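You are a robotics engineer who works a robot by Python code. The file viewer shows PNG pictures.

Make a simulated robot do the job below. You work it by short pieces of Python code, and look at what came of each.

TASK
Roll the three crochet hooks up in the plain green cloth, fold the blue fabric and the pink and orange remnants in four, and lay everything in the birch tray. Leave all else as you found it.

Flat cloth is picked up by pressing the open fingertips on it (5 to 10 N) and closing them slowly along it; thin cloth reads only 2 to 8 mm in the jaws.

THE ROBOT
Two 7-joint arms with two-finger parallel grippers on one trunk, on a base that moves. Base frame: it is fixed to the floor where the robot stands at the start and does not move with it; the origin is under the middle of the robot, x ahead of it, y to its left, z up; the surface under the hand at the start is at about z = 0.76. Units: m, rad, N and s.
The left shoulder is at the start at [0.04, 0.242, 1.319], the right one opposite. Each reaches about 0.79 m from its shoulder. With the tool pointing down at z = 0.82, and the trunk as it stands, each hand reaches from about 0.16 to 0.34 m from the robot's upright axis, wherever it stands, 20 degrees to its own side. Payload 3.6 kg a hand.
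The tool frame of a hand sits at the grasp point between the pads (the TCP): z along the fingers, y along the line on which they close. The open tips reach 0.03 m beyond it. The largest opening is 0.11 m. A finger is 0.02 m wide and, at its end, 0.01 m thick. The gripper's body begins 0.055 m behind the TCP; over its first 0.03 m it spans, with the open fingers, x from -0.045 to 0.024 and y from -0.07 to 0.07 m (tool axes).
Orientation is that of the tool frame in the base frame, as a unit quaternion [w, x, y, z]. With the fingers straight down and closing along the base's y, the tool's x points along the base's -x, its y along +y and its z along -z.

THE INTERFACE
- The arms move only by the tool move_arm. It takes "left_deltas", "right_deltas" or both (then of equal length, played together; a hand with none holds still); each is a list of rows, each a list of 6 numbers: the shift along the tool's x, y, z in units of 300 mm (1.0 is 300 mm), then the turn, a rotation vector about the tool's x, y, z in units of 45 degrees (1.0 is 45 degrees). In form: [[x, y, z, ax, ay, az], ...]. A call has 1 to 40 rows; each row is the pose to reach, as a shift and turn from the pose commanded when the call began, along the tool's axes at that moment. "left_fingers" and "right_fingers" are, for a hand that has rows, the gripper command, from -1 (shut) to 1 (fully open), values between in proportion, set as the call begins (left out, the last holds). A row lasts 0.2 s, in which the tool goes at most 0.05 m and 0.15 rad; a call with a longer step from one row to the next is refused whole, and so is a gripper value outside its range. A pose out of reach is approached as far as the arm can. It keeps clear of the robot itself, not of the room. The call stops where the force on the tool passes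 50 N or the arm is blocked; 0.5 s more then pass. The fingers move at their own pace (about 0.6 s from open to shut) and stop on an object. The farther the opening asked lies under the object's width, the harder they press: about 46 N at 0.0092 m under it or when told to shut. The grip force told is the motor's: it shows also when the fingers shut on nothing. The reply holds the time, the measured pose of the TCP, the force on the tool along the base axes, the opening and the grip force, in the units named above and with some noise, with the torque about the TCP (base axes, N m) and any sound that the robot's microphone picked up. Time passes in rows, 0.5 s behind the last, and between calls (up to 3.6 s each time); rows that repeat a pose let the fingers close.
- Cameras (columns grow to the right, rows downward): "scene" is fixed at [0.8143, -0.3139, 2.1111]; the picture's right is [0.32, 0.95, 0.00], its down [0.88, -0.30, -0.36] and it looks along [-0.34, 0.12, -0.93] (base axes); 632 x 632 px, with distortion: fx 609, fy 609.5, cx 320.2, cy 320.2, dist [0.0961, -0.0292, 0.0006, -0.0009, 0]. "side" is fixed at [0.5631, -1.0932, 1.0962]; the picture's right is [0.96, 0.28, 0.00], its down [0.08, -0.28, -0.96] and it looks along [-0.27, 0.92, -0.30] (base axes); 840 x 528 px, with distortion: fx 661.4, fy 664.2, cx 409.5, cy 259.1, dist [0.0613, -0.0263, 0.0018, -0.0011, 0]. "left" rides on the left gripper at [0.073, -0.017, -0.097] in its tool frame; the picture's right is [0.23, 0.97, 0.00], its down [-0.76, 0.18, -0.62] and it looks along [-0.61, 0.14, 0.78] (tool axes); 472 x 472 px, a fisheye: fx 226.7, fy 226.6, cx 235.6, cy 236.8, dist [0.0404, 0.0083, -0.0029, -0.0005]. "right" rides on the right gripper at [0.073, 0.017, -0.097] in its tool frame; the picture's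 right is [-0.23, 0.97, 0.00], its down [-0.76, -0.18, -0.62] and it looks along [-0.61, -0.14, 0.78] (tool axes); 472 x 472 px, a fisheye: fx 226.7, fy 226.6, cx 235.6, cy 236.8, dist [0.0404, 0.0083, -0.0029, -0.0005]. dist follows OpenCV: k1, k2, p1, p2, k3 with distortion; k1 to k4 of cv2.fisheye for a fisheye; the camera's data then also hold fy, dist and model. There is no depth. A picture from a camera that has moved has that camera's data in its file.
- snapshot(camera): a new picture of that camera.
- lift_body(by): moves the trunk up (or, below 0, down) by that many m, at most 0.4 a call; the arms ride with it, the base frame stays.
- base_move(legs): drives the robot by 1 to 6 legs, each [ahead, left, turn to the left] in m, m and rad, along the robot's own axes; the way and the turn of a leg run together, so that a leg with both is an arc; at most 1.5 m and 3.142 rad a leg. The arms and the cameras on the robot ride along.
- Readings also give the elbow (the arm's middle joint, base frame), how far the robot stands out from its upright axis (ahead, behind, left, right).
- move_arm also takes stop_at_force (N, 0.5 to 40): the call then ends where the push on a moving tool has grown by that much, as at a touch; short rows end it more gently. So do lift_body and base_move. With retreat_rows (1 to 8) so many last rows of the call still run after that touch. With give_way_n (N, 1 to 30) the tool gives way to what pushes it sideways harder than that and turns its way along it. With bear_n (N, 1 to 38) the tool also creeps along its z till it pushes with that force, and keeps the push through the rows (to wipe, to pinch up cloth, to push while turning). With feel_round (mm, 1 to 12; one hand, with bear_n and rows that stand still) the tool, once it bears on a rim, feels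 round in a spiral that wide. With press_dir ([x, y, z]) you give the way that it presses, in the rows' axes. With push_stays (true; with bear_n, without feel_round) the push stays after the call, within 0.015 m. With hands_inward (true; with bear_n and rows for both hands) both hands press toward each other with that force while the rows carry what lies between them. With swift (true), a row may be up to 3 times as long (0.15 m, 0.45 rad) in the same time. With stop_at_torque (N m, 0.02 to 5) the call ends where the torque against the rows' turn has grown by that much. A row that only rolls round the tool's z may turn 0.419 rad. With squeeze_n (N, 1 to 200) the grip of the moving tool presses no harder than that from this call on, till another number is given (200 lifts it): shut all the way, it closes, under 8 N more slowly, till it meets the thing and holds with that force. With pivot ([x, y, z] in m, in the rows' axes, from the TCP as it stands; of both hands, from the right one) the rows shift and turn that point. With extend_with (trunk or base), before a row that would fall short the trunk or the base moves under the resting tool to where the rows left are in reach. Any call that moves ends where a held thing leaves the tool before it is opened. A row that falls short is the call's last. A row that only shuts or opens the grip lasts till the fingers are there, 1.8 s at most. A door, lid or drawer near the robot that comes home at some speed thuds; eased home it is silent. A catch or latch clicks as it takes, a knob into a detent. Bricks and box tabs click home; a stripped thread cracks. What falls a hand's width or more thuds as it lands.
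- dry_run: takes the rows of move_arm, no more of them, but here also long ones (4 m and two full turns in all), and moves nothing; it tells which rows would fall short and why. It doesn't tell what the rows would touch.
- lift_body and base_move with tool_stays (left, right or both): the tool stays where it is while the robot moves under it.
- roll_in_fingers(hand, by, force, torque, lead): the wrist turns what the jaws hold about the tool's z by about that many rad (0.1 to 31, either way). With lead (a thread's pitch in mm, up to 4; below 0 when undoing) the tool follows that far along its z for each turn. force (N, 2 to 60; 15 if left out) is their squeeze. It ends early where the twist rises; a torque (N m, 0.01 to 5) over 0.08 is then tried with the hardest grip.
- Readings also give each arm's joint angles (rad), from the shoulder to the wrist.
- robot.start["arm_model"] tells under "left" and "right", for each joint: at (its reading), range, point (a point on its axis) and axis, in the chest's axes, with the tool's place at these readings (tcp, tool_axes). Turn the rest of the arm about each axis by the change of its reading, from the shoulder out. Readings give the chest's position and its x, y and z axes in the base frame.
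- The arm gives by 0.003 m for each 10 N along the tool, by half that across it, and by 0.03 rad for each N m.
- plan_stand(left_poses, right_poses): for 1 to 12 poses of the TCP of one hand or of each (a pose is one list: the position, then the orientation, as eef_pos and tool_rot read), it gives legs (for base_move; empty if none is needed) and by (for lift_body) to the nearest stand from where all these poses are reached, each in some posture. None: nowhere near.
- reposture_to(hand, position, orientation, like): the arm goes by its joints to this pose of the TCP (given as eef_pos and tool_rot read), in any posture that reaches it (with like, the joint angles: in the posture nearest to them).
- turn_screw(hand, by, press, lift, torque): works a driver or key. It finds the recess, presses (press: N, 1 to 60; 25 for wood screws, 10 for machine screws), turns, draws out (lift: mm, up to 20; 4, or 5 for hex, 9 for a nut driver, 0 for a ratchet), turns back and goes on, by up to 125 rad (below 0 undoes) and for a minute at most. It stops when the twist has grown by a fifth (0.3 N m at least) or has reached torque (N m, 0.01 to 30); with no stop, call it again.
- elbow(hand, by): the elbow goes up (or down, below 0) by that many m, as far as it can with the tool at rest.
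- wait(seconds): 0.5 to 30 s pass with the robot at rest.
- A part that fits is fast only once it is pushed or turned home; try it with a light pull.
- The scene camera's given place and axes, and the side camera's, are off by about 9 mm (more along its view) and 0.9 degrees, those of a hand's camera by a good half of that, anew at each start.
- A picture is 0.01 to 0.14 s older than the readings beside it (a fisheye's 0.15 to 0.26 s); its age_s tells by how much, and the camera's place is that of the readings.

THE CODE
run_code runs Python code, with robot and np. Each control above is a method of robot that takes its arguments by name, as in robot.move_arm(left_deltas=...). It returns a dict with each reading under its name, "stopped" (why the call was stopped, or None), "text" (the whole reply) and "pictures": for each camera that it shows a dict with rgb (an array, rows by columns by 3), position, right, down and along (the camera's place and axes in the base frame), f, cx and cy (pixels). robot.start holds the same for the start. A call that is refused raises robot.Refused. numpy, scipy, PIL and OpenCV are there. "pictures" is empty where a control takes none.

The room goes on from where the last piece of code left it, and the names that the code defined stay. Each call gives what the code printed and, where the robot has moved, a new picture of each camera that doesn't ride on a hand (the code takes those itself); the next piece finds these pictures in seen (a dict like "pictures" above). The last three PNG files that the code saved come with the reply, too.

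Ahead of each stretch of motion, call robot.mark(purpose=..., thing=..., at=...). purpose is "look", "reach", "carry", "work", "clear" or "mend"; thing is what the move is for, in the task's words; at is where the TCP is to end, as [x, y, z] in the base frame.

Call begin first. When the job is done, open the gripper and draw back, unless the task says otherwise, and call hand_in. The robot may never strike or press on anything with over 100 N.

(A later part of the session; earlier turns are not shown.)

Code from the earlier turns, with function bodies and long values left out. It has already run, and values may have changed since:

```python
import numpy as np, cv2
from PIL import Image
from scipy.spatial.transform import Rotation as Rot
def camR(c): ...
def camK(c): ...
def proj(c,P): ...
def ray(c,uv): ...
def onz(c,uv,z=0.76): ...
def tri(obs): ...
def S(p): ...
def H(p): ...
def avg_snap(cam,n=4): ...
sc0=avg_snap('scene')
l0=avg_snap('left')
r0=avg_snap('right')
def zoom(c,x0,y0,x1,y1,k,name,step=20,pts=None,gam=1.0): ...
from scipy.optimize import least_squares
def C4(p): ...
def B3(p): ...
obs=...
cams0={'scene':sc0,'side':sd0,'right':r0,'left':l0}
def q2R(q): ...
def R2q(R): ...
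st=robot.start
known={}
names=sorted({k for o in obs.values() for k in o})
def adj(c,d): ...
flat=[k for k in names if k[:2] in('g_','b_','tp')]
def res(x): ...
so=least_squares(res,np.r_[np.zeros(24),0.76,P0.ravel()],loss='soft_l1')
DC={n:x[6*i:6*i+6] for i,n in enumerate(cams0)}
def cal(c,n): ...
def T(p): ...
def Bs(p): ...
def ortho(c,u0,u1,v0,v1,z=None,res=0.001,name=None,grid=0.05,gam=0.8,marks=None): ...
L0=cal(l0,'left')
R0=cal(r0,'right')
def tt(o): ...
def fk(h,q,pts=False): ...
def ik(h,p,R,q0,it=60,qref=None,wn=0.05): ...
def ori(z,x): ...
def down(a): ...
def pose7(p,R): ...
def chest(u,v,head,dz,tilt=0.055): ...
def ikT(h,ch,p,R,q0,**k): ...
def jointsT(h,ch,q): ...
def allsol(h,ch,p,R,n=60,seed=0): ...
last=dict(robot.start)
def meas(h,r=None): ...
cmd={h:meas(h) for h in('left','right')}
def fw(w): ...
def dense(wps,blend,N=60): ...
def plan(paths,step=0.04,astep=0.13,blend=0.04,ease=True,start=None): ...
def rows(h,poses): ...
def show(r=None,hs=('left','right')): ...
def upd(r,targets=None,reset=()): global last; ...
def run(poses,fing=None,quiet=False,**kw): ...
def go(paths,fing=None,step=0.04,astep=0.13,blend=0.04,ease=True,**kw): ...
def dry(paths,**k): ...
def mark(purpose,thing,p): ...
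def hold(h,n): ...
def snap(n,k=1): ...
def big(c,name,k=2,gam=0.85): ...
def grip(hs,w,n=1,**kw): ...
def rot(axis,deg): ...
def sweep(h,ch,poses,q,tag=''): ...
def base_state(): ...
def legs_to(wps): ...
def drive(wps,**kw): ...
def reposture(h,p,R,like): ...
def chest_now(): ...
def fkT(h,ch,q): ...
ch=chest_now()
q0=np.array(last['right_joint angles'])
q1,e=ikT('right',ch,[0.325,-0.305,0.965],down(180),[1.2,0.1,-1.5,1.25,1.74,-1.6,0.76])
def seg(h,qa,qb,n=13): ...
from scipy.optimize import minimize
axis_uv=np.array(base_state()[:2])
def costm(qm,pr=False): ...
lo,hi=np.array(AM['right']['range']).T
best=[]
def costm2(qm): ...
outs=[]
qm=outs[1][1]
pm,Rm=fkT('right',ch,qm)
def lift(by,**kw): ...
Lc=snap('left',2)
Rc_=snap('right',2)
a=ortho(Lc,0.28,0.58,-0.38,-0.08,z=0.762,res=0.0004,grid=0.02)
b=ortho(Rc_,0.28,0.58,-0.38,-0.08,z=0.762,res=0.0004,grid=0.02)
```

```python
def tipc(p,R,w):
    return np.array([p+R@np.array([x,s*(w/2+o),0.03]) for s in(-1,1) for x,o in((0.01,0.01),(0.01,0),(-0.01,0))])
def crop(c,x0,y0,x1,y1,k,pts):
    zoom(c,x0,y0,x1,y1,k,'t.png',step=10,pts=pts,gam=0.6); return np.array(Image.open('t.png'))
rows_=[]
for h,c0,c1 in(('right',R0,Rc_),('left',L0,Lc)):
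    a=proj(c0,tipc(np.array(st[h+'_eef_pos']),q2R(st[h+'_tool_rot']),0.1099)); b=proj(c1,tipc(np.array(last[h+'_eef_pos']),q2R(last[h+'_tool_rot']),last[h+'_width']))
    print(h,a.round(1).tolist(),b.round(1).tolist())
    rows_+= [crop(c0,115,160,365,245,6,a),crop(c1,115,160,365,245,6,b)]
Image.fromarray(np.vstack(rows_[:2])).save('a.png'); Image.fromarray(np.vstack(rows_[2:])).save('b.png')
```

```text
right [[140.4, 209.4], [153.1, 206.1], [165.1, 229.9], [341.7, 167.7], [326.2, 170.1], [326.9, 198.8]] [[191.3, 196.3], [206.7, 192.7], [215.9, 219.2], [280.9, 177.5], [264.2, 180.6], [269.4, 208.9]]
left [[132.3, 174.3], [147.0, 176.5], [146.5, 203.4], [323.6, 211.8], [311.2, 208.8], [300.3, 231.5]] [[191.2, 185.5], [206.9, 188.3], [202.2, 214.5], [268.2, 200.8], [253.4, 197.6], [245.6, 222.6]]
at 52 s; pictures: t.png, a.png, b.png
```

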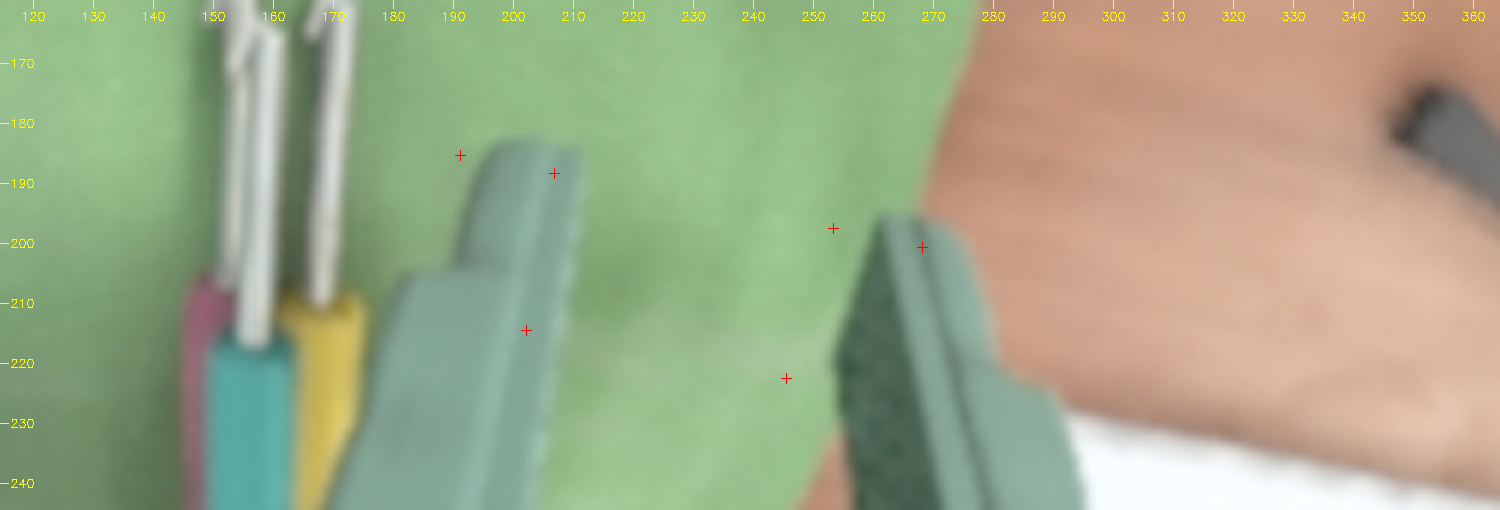

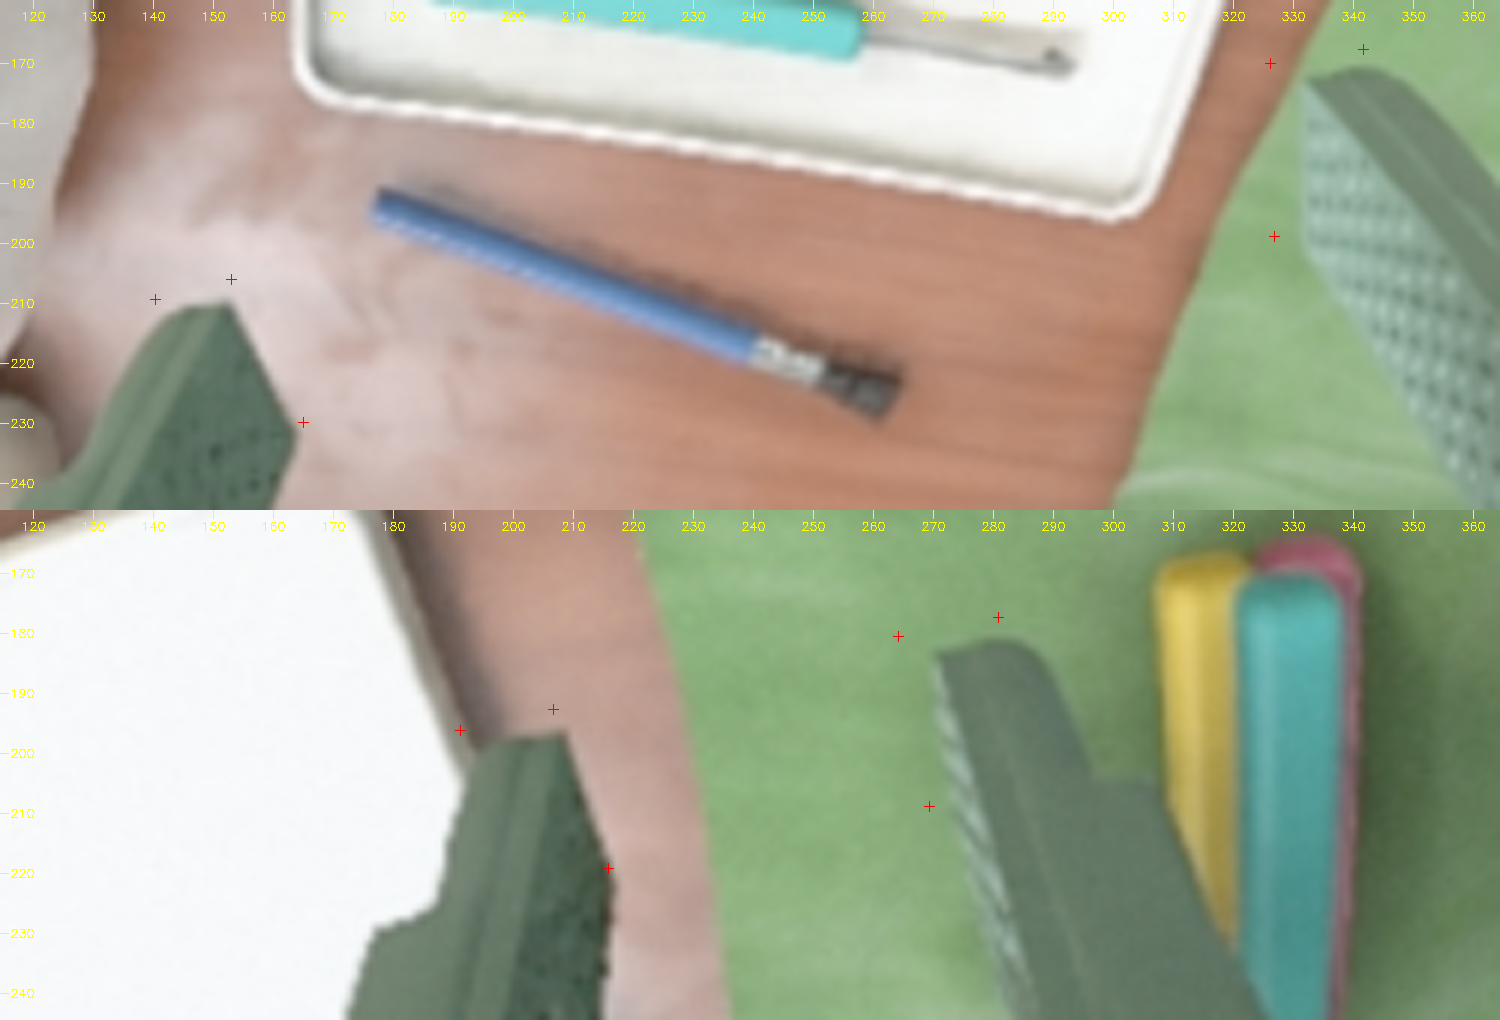

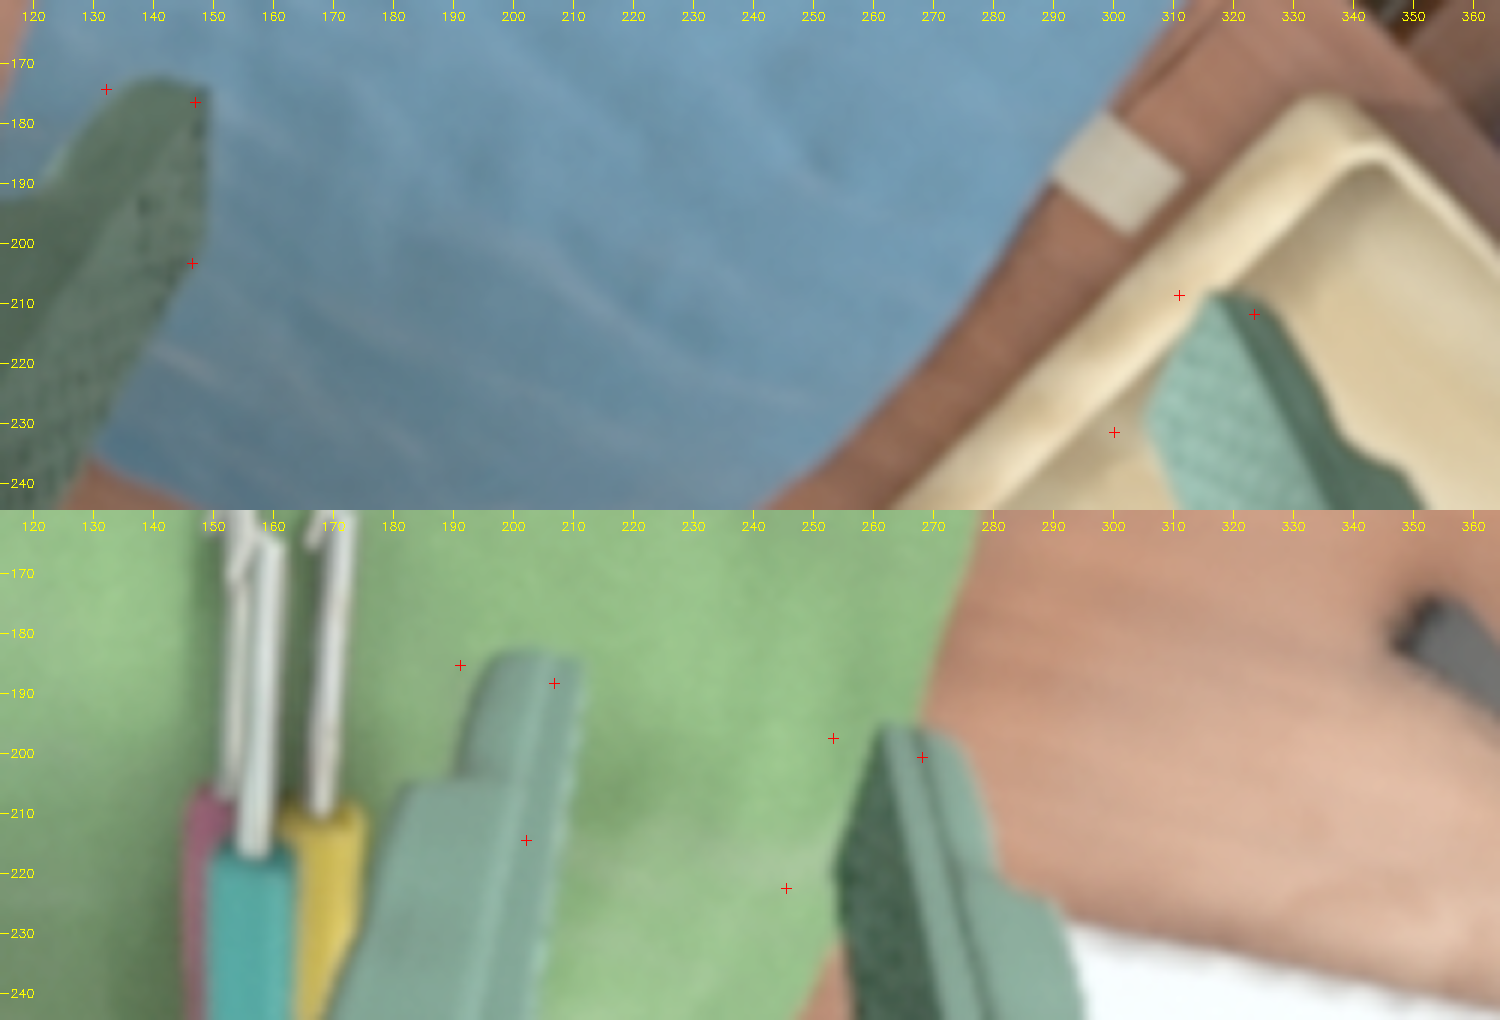

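```python
def uncal(c,n):
    d=DC[n]; R=Rot.from_rotvec(d[3:]).as_matrix().T@camR(c); c=dict(c); c['right'],c['down'],c['along']=R; c['position']=c['position']-d[:3]@R; return c
tipobs={'right':[(r0,st,0.1099,{1:(152.8,209.8),2:(164,232),4:(332,172.5),5:(332,201)}),(uncal(Rc_,'right'),last,0.0352,{1:(208.5,196.5),2:(217,221.5),4:(270.2,183)})],
'left':[(l0,st,0.1099,{1:(149.3,174.3),2:(149,200),4:(316.5,208),5:(305,229)}),(uncal(Lc,'left'),last,0.0301,{1:(212,185),4:(261,195),5:(253.3,220)})]}
def res2(x):
    out=[];P=x[32:].reshape(-1,3); off={'right':x[25:28],'left':x[28:31]}
    for i,(n,c) in enumerate(cams0.items()):
        d=x[6*i:6*i+6]; s=1 if i<2 else 0.6
        out+=list(d[:3]/(np.array([.004,.004,.008])*s))+list(d[3:]/(0.009*s))
        cc=adj(c,d)
        if n in off:
            cc['position']=cc['position']+off[n]; out+=list(off[n]/0.003)
            for c1,rd,w,o in tipobs[n]:
                uv=proj(adj(c1,d),tipc(np.array(rd[n+'_eef_pos']),q2R(rd[n+'_tool_rot']),w+x[31]))
                for k,p in o.items(): out+=list((uv[k]-p)/0.8)
        for k,uv in obs[n].items(): out+=list((proj(cc,P[names.index(k)])[0]-uv)/0.7)
    for k in known: out+=list((P[names.index(k)]-known[k]-off['right' if k[0]=='R' else 'left'])/0.002)
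    for k in flat: out.append((P[names.index(k)][2]-x[24])/0.002)
    out.append((x[24]-0.762)/0.003); out.append(x[31]/0.002)
    return np.array(out)
x0=np.r_[so.x[:25],np.zeros(7),so.x[25:]]
so2=least_squares(res2,x0,loss='soft_l1'); x=so2.x
print(so2.cost,x[:24].reshape(4,6),x[24:32])
Lraw,Rraw=uncal(Lc,'left'),uncal(Rc_,'right')
DC={n:x[6*i:6*i+6] for i,n in enumerate(cams0)}
Lc,Rc_=cal(Lraw,'left'),cal(Rraw,'right'); SC=cal(sc0,'scene')
PP=dict(zip(names,x[32:].reshape(-1,3)))
for k in names[4:]: print(k,T(PP[k]),end='; ')
a=ortho(Lc,0.28,0.58,-0.38,-0.08,z=0.761,res=0.0004,grid=0.02); b=ortho(Rc_,0.28,0.58,-0.38,-0.08,z=0.761,res=0.0004,grid=0.02)
Image.fromarray(np.hstack([a,b])).save('a.png')
```

```text
37.627734394720676 [[ 0.001  -0.0067 -0.005   0.0062 -0.0127  0.0099]
 [-0.0003  0.0043  0.0107 -0.0119 -0.0012 -0.0114]
 [-0.0033 -0.0008  0.0083  0.      0.0059  0.0002]
 [ 0.0002  0.0008 -0.0006 -0.0004 -0.0085 -0.009 ]] [ 0.7649  0.0029 -0.0019  0.0009 -0.0005  0.0003 -0.0038  0.0027]
b_fl [0.6323 0.2644 0.7657]; b_nl [0.2957 0.2439 0.7652]; b_nr [ 0.3052 -0.0348  0.7636]; br0 [ 0.4627 -0.5485  0.7661]; br1 [ 0.5006 -0.4071  0.7639]; g_fl [ 0.5442 -0.1108  0.7645]; g_fr [ 0.5382 -0.3339  0.7649]; g_nl [ 0.3165 -0.1025  0.7668]; g_nr [ 0.3109 -0.3268  0.7661]; p0 [ 0.3272 -0.5372  0.7727]; p1 [ 0.3261 -0.4401  0.7713]; p2 [ 0.3243 -0.3903  0.7699]; t0 [ 0.4002 -0.5373  0.7716]; t1 [ 0.3995 -0.4399  0.77  ]; t2 [ 0.3976 -0.3901  0.7692]; tp0 [0.3587 0.2871 0.7639]; tp1 [0.3832 0.2884 0.7645]; y0 [ 0.3639 -0.5373  0.7721]; y1 [ 0.3626 -0.4403  0.7708]; y2 [ 0.3602 -0.3896  0.7688];
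at 52 s; pictures: a.png
```

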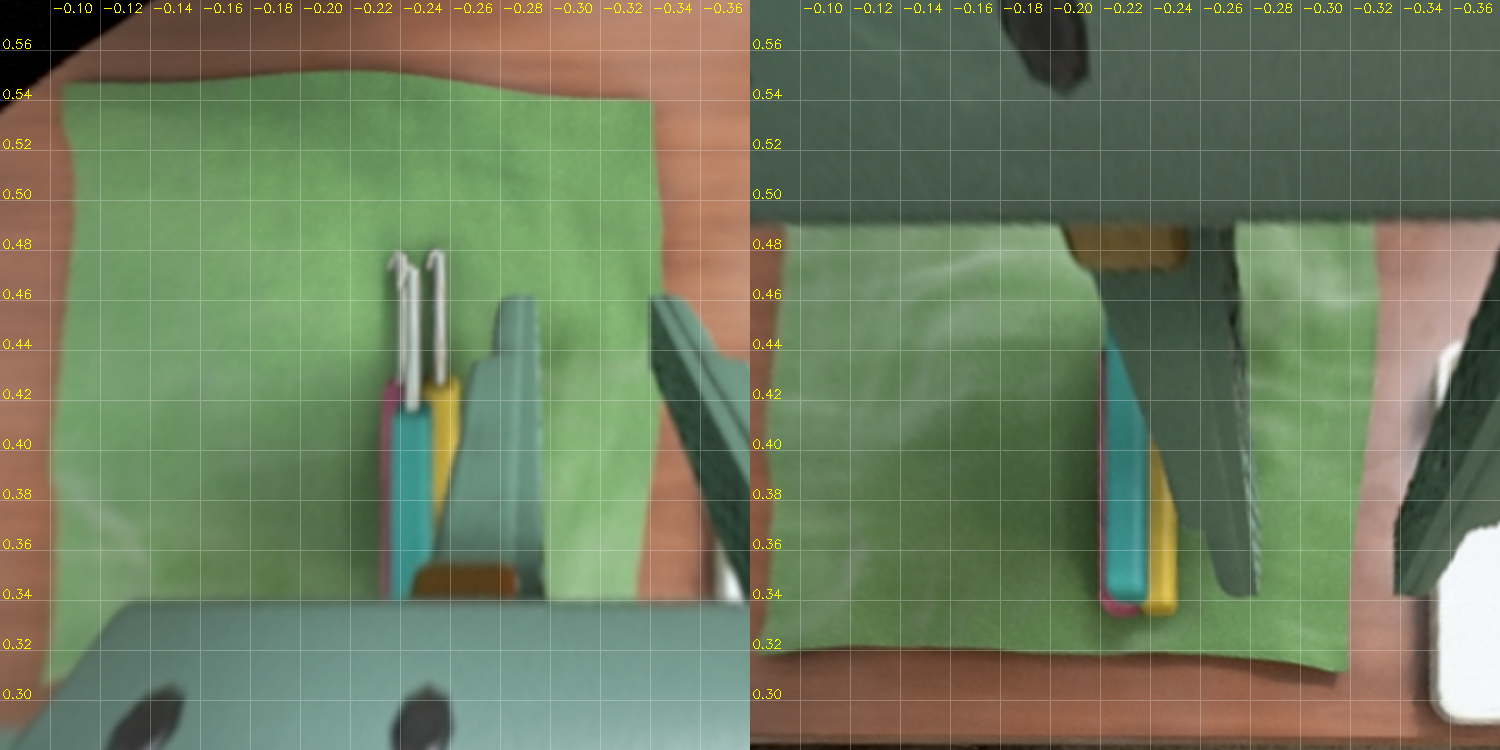

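```python
mark('reach','green cloth',[0.346,-0.2995,0.788])
go({'right':[([0.346,-0.2995,0.796],down(180))],'left':[([0.480,-0.320,0.799],down(0))]},{'right':0.030,'left':0.030},step=0.025)
r=run({h:hold(h,6) for h in('left','right')},bear_n=7,push_stays=True)
def both(name='b.png',k=2):
    global Lc,Rc_
    Lc=snap('left'); Rc_=snap('right')
    im=np.hstack([Lc['rgb'],Rc_['rgb']]); im=(255*(im/255.)**0.8).astype(np.uint8)
    Image.fromarray(im).resize((944*k,472*k),Image.LANCZOS).save(name)
both()
```

```text
t 54.0 stopped: None
  right p [ 0.3462 -0.2996  0.7961] z [-0.003  0.004 -1.   ] x [-1.    -0.002  0.003] w 0.0292 g 0.1 F [-0.1 -0.4 -0.2] q [ 1.23  0.02 -1.6   1.23  1.63 -1.65  0.76] el [ 0.07 -0.35  1.05]
  left p [ 0.4802 -0.32    0.7982] z [ 0.003 -0.005 -1.   ] x [1.    0.    0.003] w 0.0301 g 0.1 F [-0.4  0.1 -0.1] q [ 1.14  0.35 -1.28  1.18  1.57 -1.73 -0.83] el [ 0.51 -0.04  1.04]
   left joints allow a turn about the tool's z of: [2.094, -3.84] | right joints allow a turn about the tool's z of: [2.269, -3.665]
t 55.3 stopped: None
  left p [ 0.4803 -0.3202  0.7936] z [ 0.004 -0.009 -1.   ] x [1.    0.    0.004] w 0.0301 g 0.0 F [0.9 0.3 8.1] q [ 1.13  0.35 -1.28  1.17  1.56 -1.71 -0.85] el [ 0.51 -0.04  1.04]
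  right p [ 0.3459 -0.2999  0.7899] z [-0.002  0.008 -1.   ] x [-1.    -0.004  0.002] w 0.0292 g 0.0 F [-0.9 -1.   8.1] q [ 1.22  0.02 -1.6   1.21  1.62 -1.64  0.74] el [ 0.07 -0.35  1.05]
   left joints allow a turn about the tool's z of: [2.094, -3.84] | right joints allow a turn about the tool's z of: [2.269, -3.665]
at 55 s; pictures: scene, side, b.png
```

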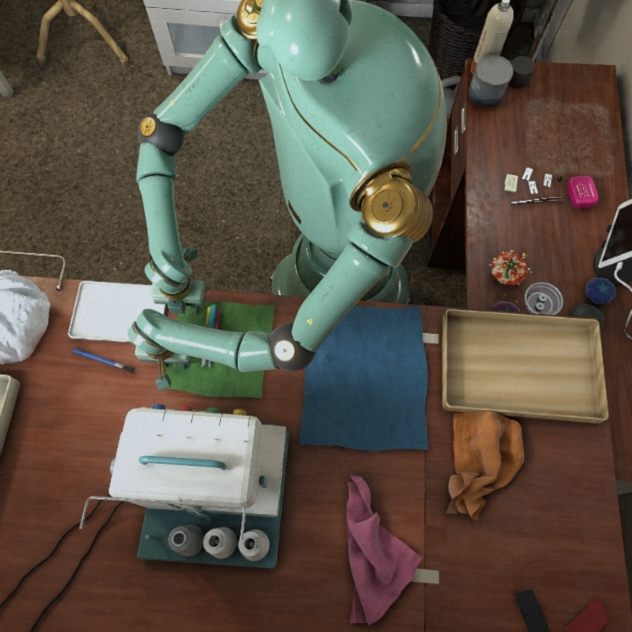

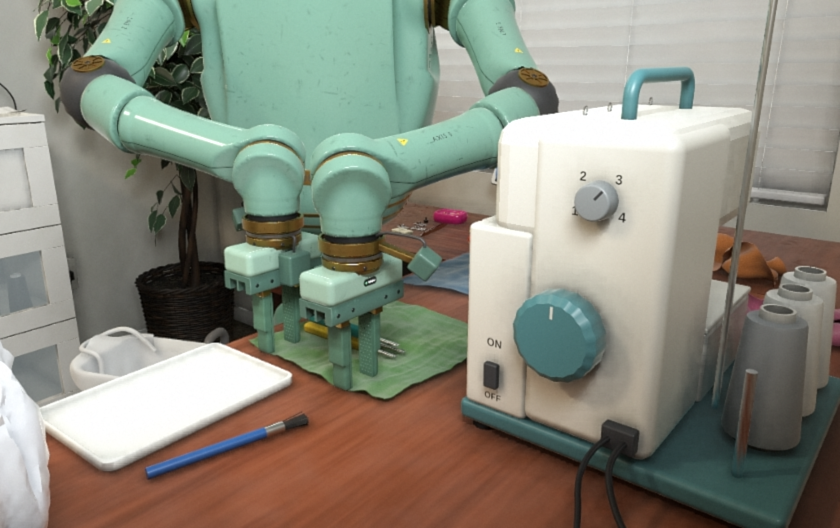

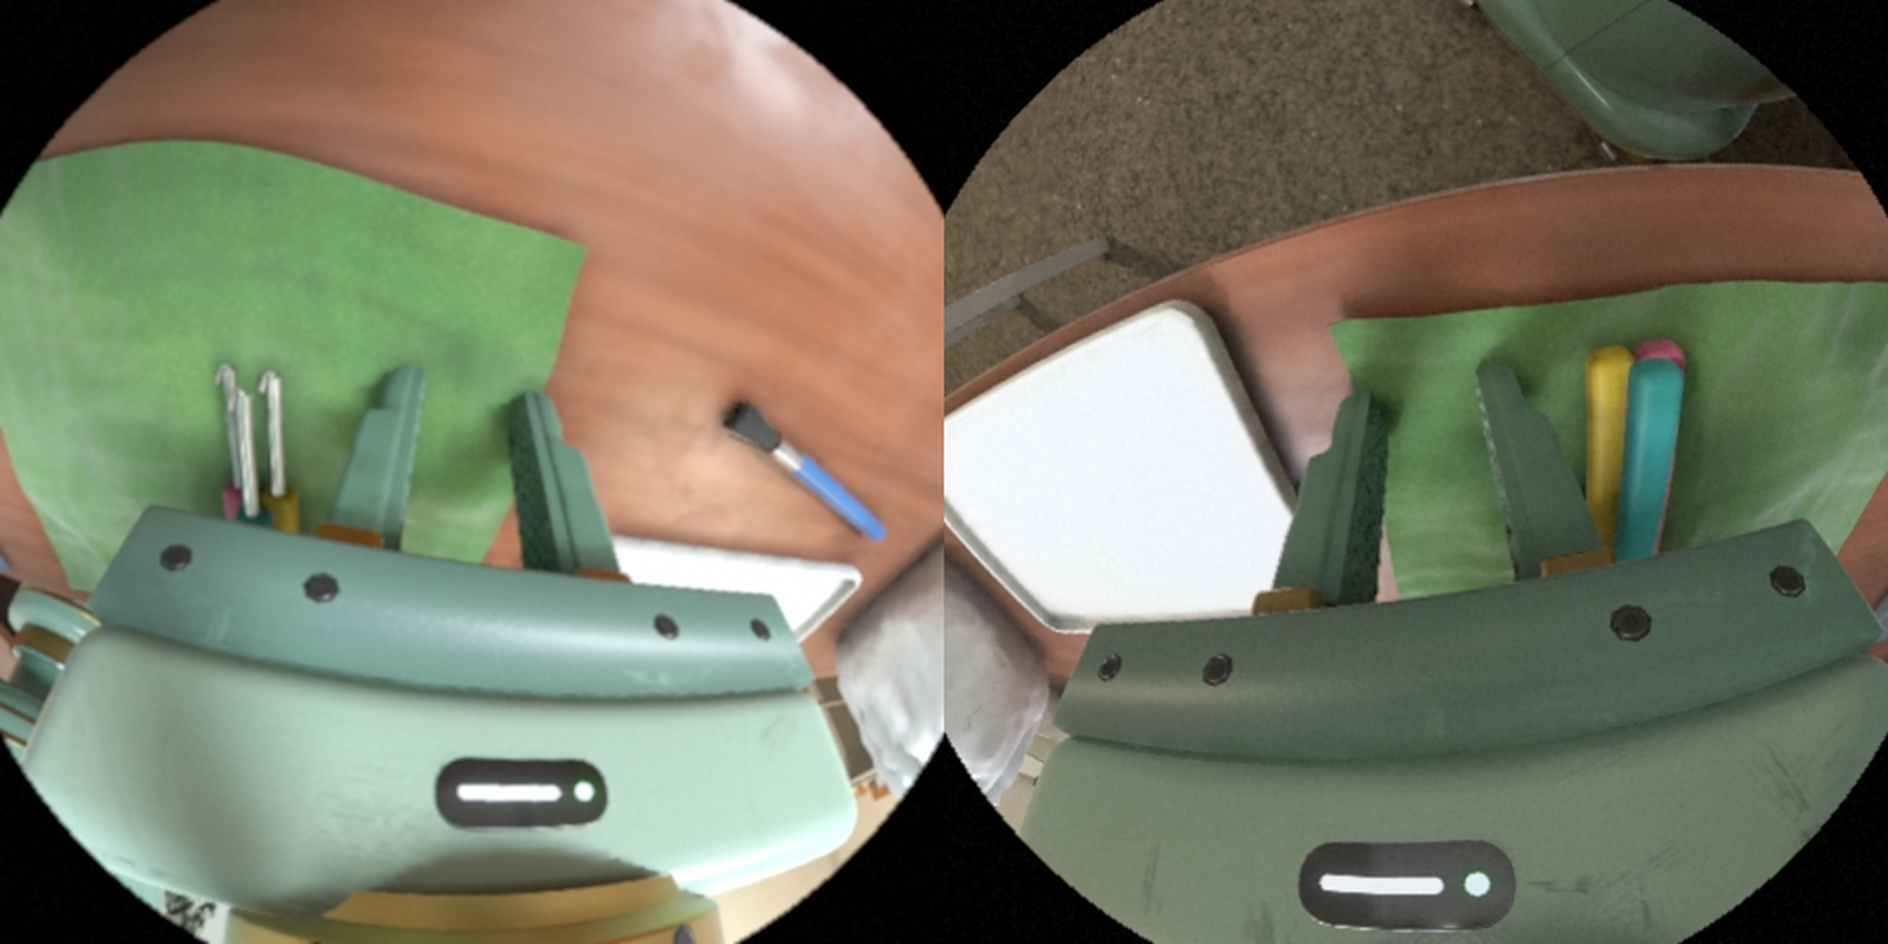

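```python
mark('work','green cloth',cmd['right'][0])
r=grip(('left','right'),0.0,n=9,bear_n=7,squeeze_n=20)
both(); zoom(snap('side'),230,270,480,420,5,'c.png')
```

```text
t 58.8 stopped: None
  left p [ 0.4796 -0.3202  0.7939] z [ 0.006 -0.007 -1.   ] x [1.    0.006 0.005] w 0.0016 g 25.2 F [-1.5 -0.1  6.6] q [ 1.13  0.34 -1.28  1.17  1.56 -1.71 -0.84] el [ 0.51 -0.04  1.04]
  right p [ 0.3471 -0.2995  0.7899] z [ 0.005 -0.003 -1.   ] x [-1.    -0.002 -0.005] w 0.0018 g 18.2 F [ 3.  -0.   6.8] q [ 1.22  0.02 -1.6   1.22  1.61 -1.64  0.75] el [ 0.07 -0.35  1.05]
   left joints allow a turn about the tool's z of: [2.094, -3.84] | right joints allow a turn about the tool's z of: [2.269, -3.665]
at 59 s; pictures: scene, side, b.png, c.png
```

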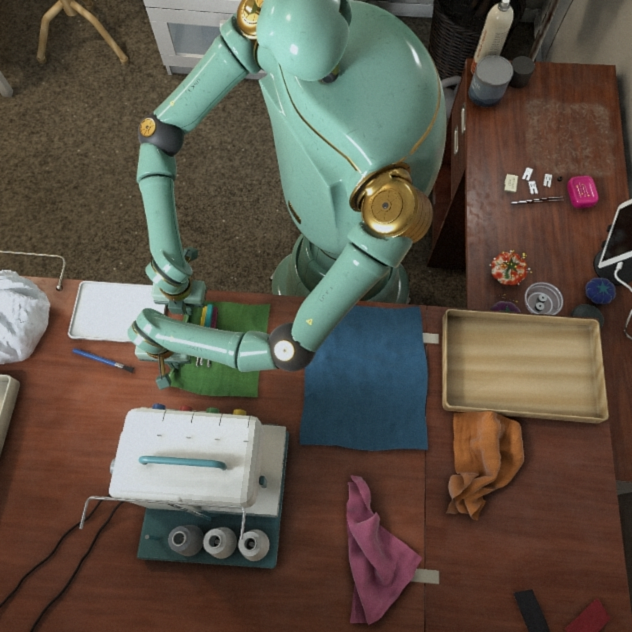

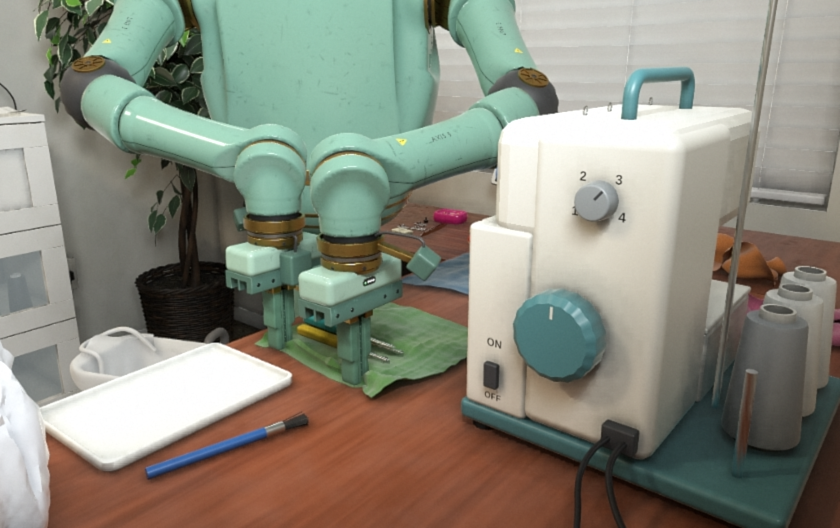

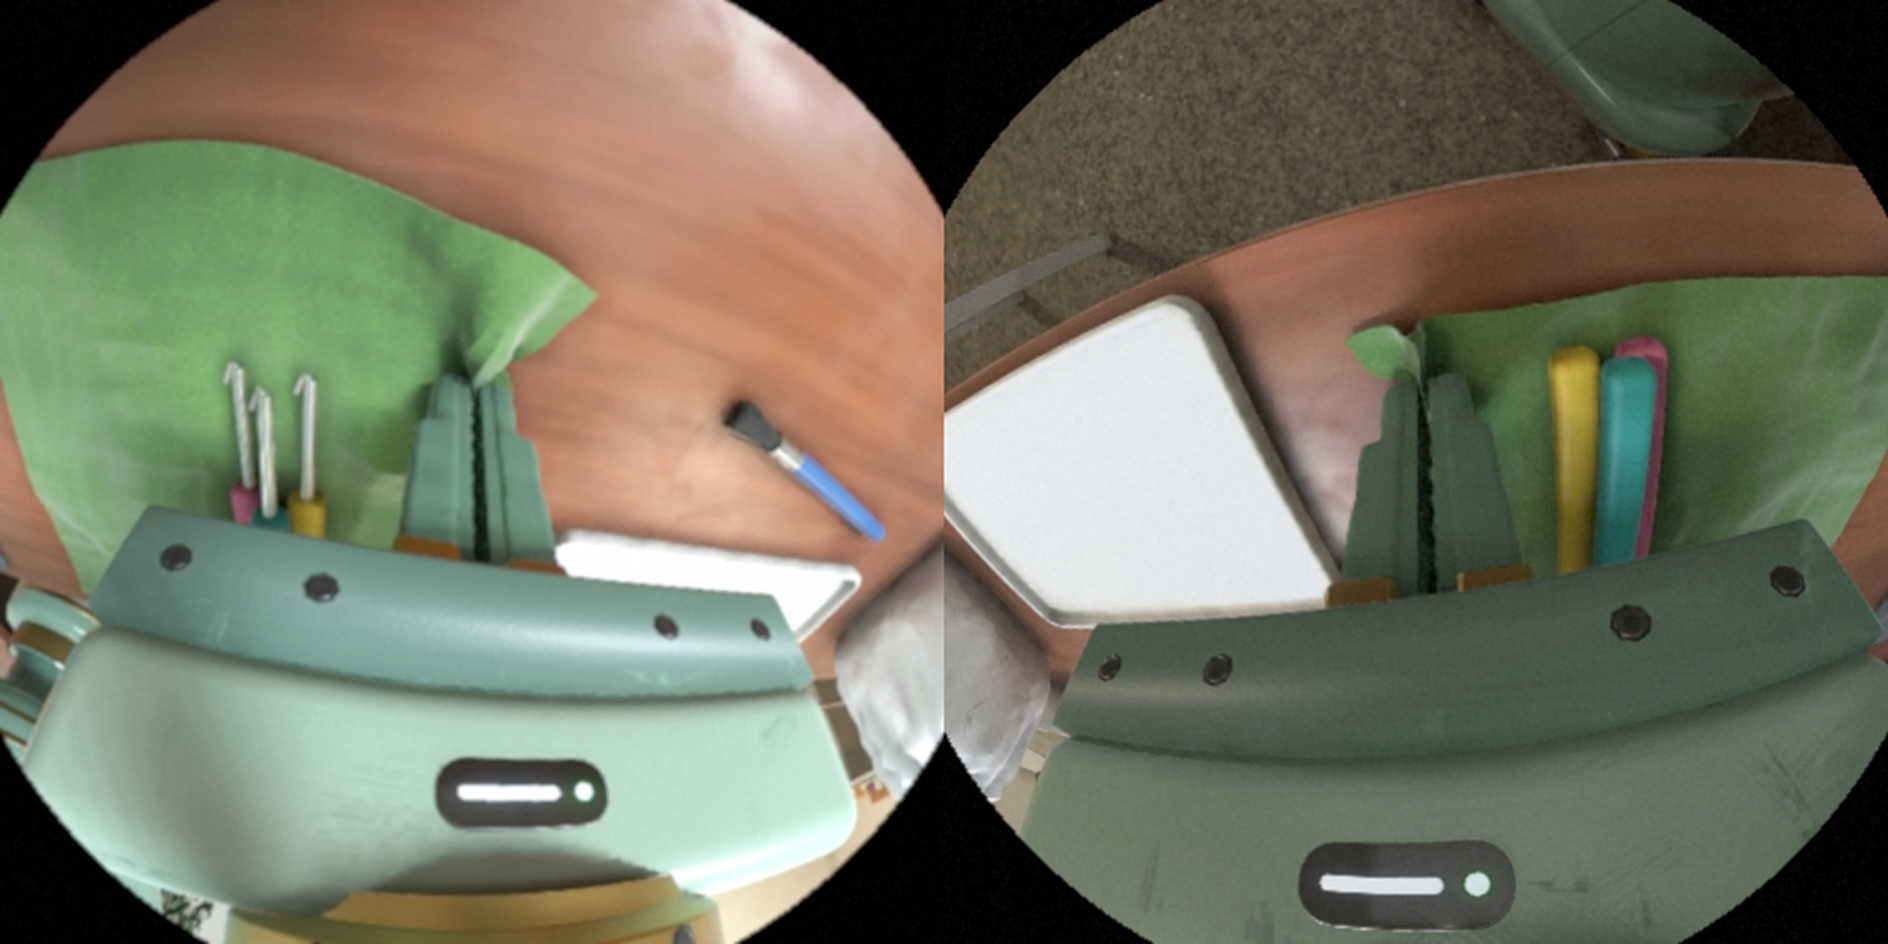

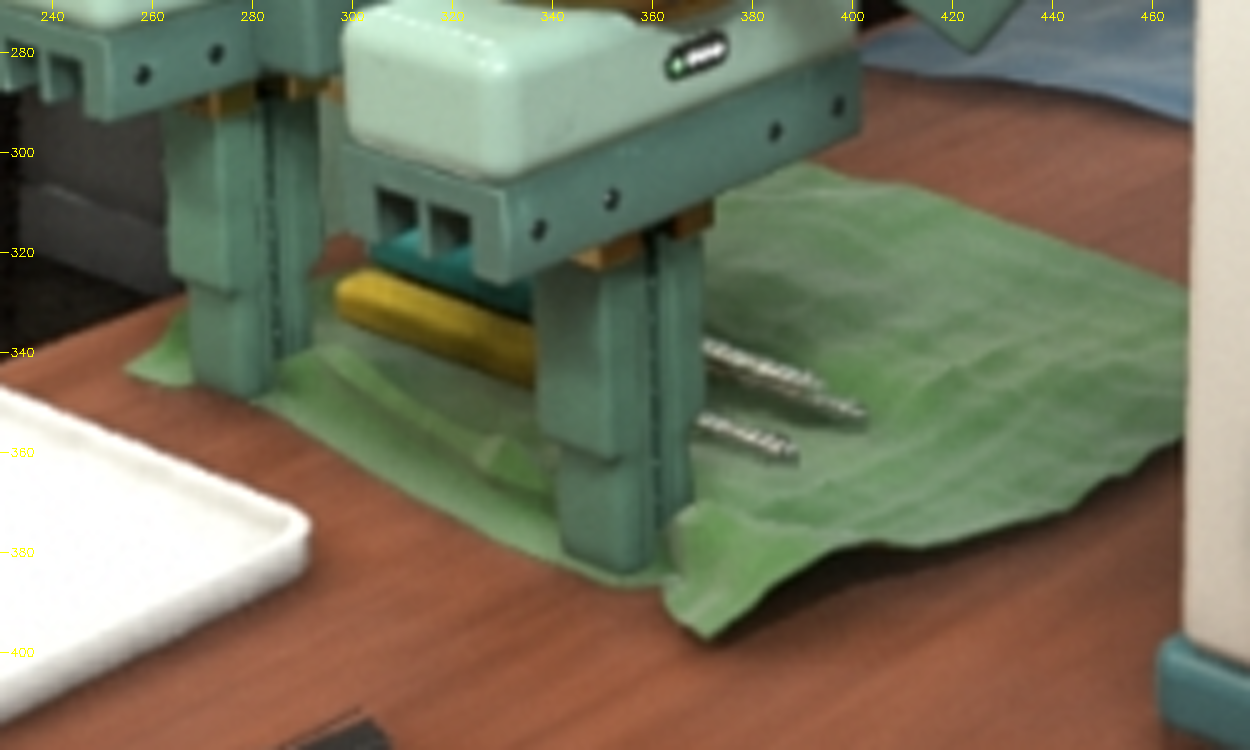

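```python
def pair(u0,u1,v0,v1,z,res=0.0003,name='a.png',grid=0.02,dz=0.0035):
    a=ortho(Lc,u0,u1,v0,v1,z=z+dz,res=res,grid=grid); b=ortho(Rc_,u0,u1,v0,v1,z=z,res=res,grid=grid)
    Image.fromarray(np.hstack([a,b])).save(name)
pair(0.29,0.56,-0.36,-0.18,0.769)
```

```text
at 59 s; pictures: a.png
```

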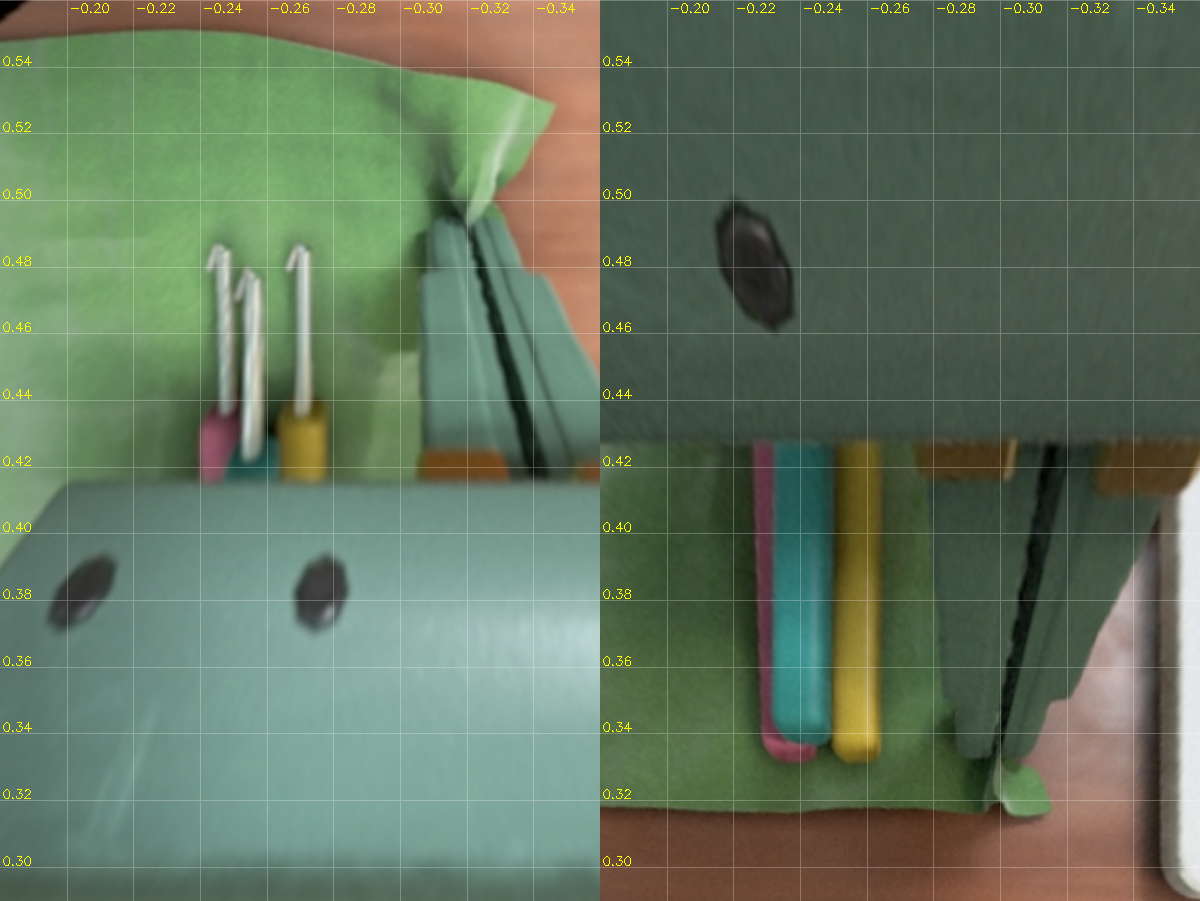

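```python
def tip(p,R): return (np.array(p,float)-0.03*R[:,2],R)
def lean_v(th,az): return rot([1,0,0],-th)@down(az)
pathR=[tip([0.346,-0.295,0.773],lean_v(3,180)),tip([0.346,-0.283,0.788],lean_v(12,180)),tip([0.346,-0.266,0.797],lean_v(27,180)),tip([0.346,-0.247,0.797],lean_v(42,180))]
pathL=[tip([0.480,-0.315,0.778],lean_v(3,0)),tip([0.480,-0.300,0.795],lean_v(12,0)),tip([0.480,-0.279,0.803],lean_v(27,0)),tip([0.480,-0.255,0.799],lean_v(42,0))]
dry({'right':pathR,'left':pathL},step=0.012,astep=0.08,blend=0.01)
```

```text
11 rows: every row is in reach
at 59 s; pictures: scene, side
```

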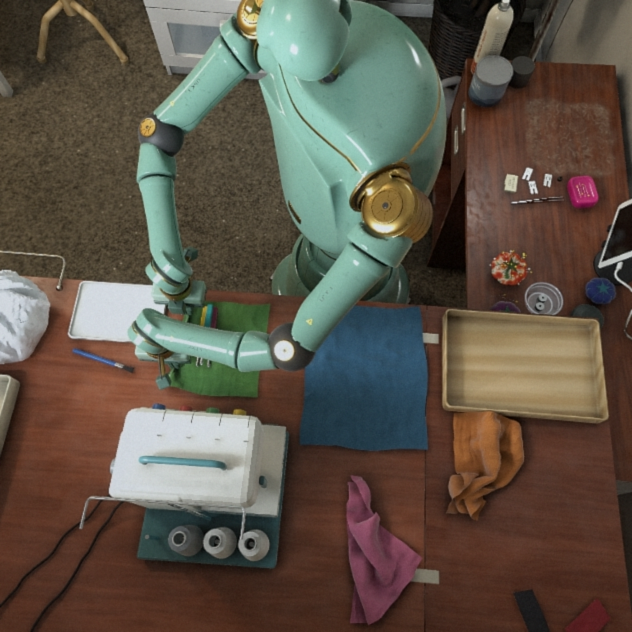

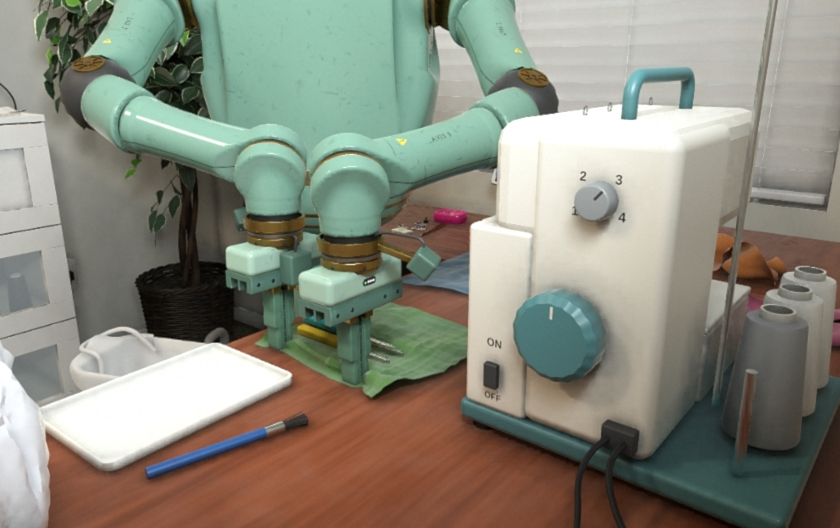

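```python
def sink(hs=('left','right')):
    for h in hs:
        p,R=meas(h); F=T(last[h+'_contact_force']); z=R[:,2]; Fa=(F@z)*z
        cmd[h]=(p-0.0003*Fa-0.00015*(F-Fa),R)
sink()
mark('work','green cloth',pathR[-1][0])
go({'right':pathR,'left':pathL},step=0.012,astep=0.08,blend=0.01)
both(); zoom(snap('side'),230,270,480,420,5,'c.png')
```

```text
t 61.8 stopped: None
  right p [ 0.3465 -0.2268  0.8183] z [-0.005 -0.668 -0.744] x [-1.     0.005  0.002] w 0.0018 g 19.2 F [-0.3 -0.7 -0.6] q [ 1.27 -0.32 -1.97  1.34  1.52 -2.25  1.65] el [ 0.14 -0.28  1.06]
  left p [ 0.4807 -0.2345  0.8213] z [ 0.    -0.663 -0.748] x [ 1.    -0.001  0.002] w 0.0016 g 25.3 F [-0.8  0.3  1. ] q [ 0.67  0.91 -1.09  1.97  0.77 -0.91 -0.79] el [0.56 0.16 1.02]
   left joints allow a turn about the tool's z of: [3.491, -4.712] | right joints allow a turn about the tool's z of: [1.396, -4.538]
at 62 s; pictures: scene, side, b.png, c.png
```

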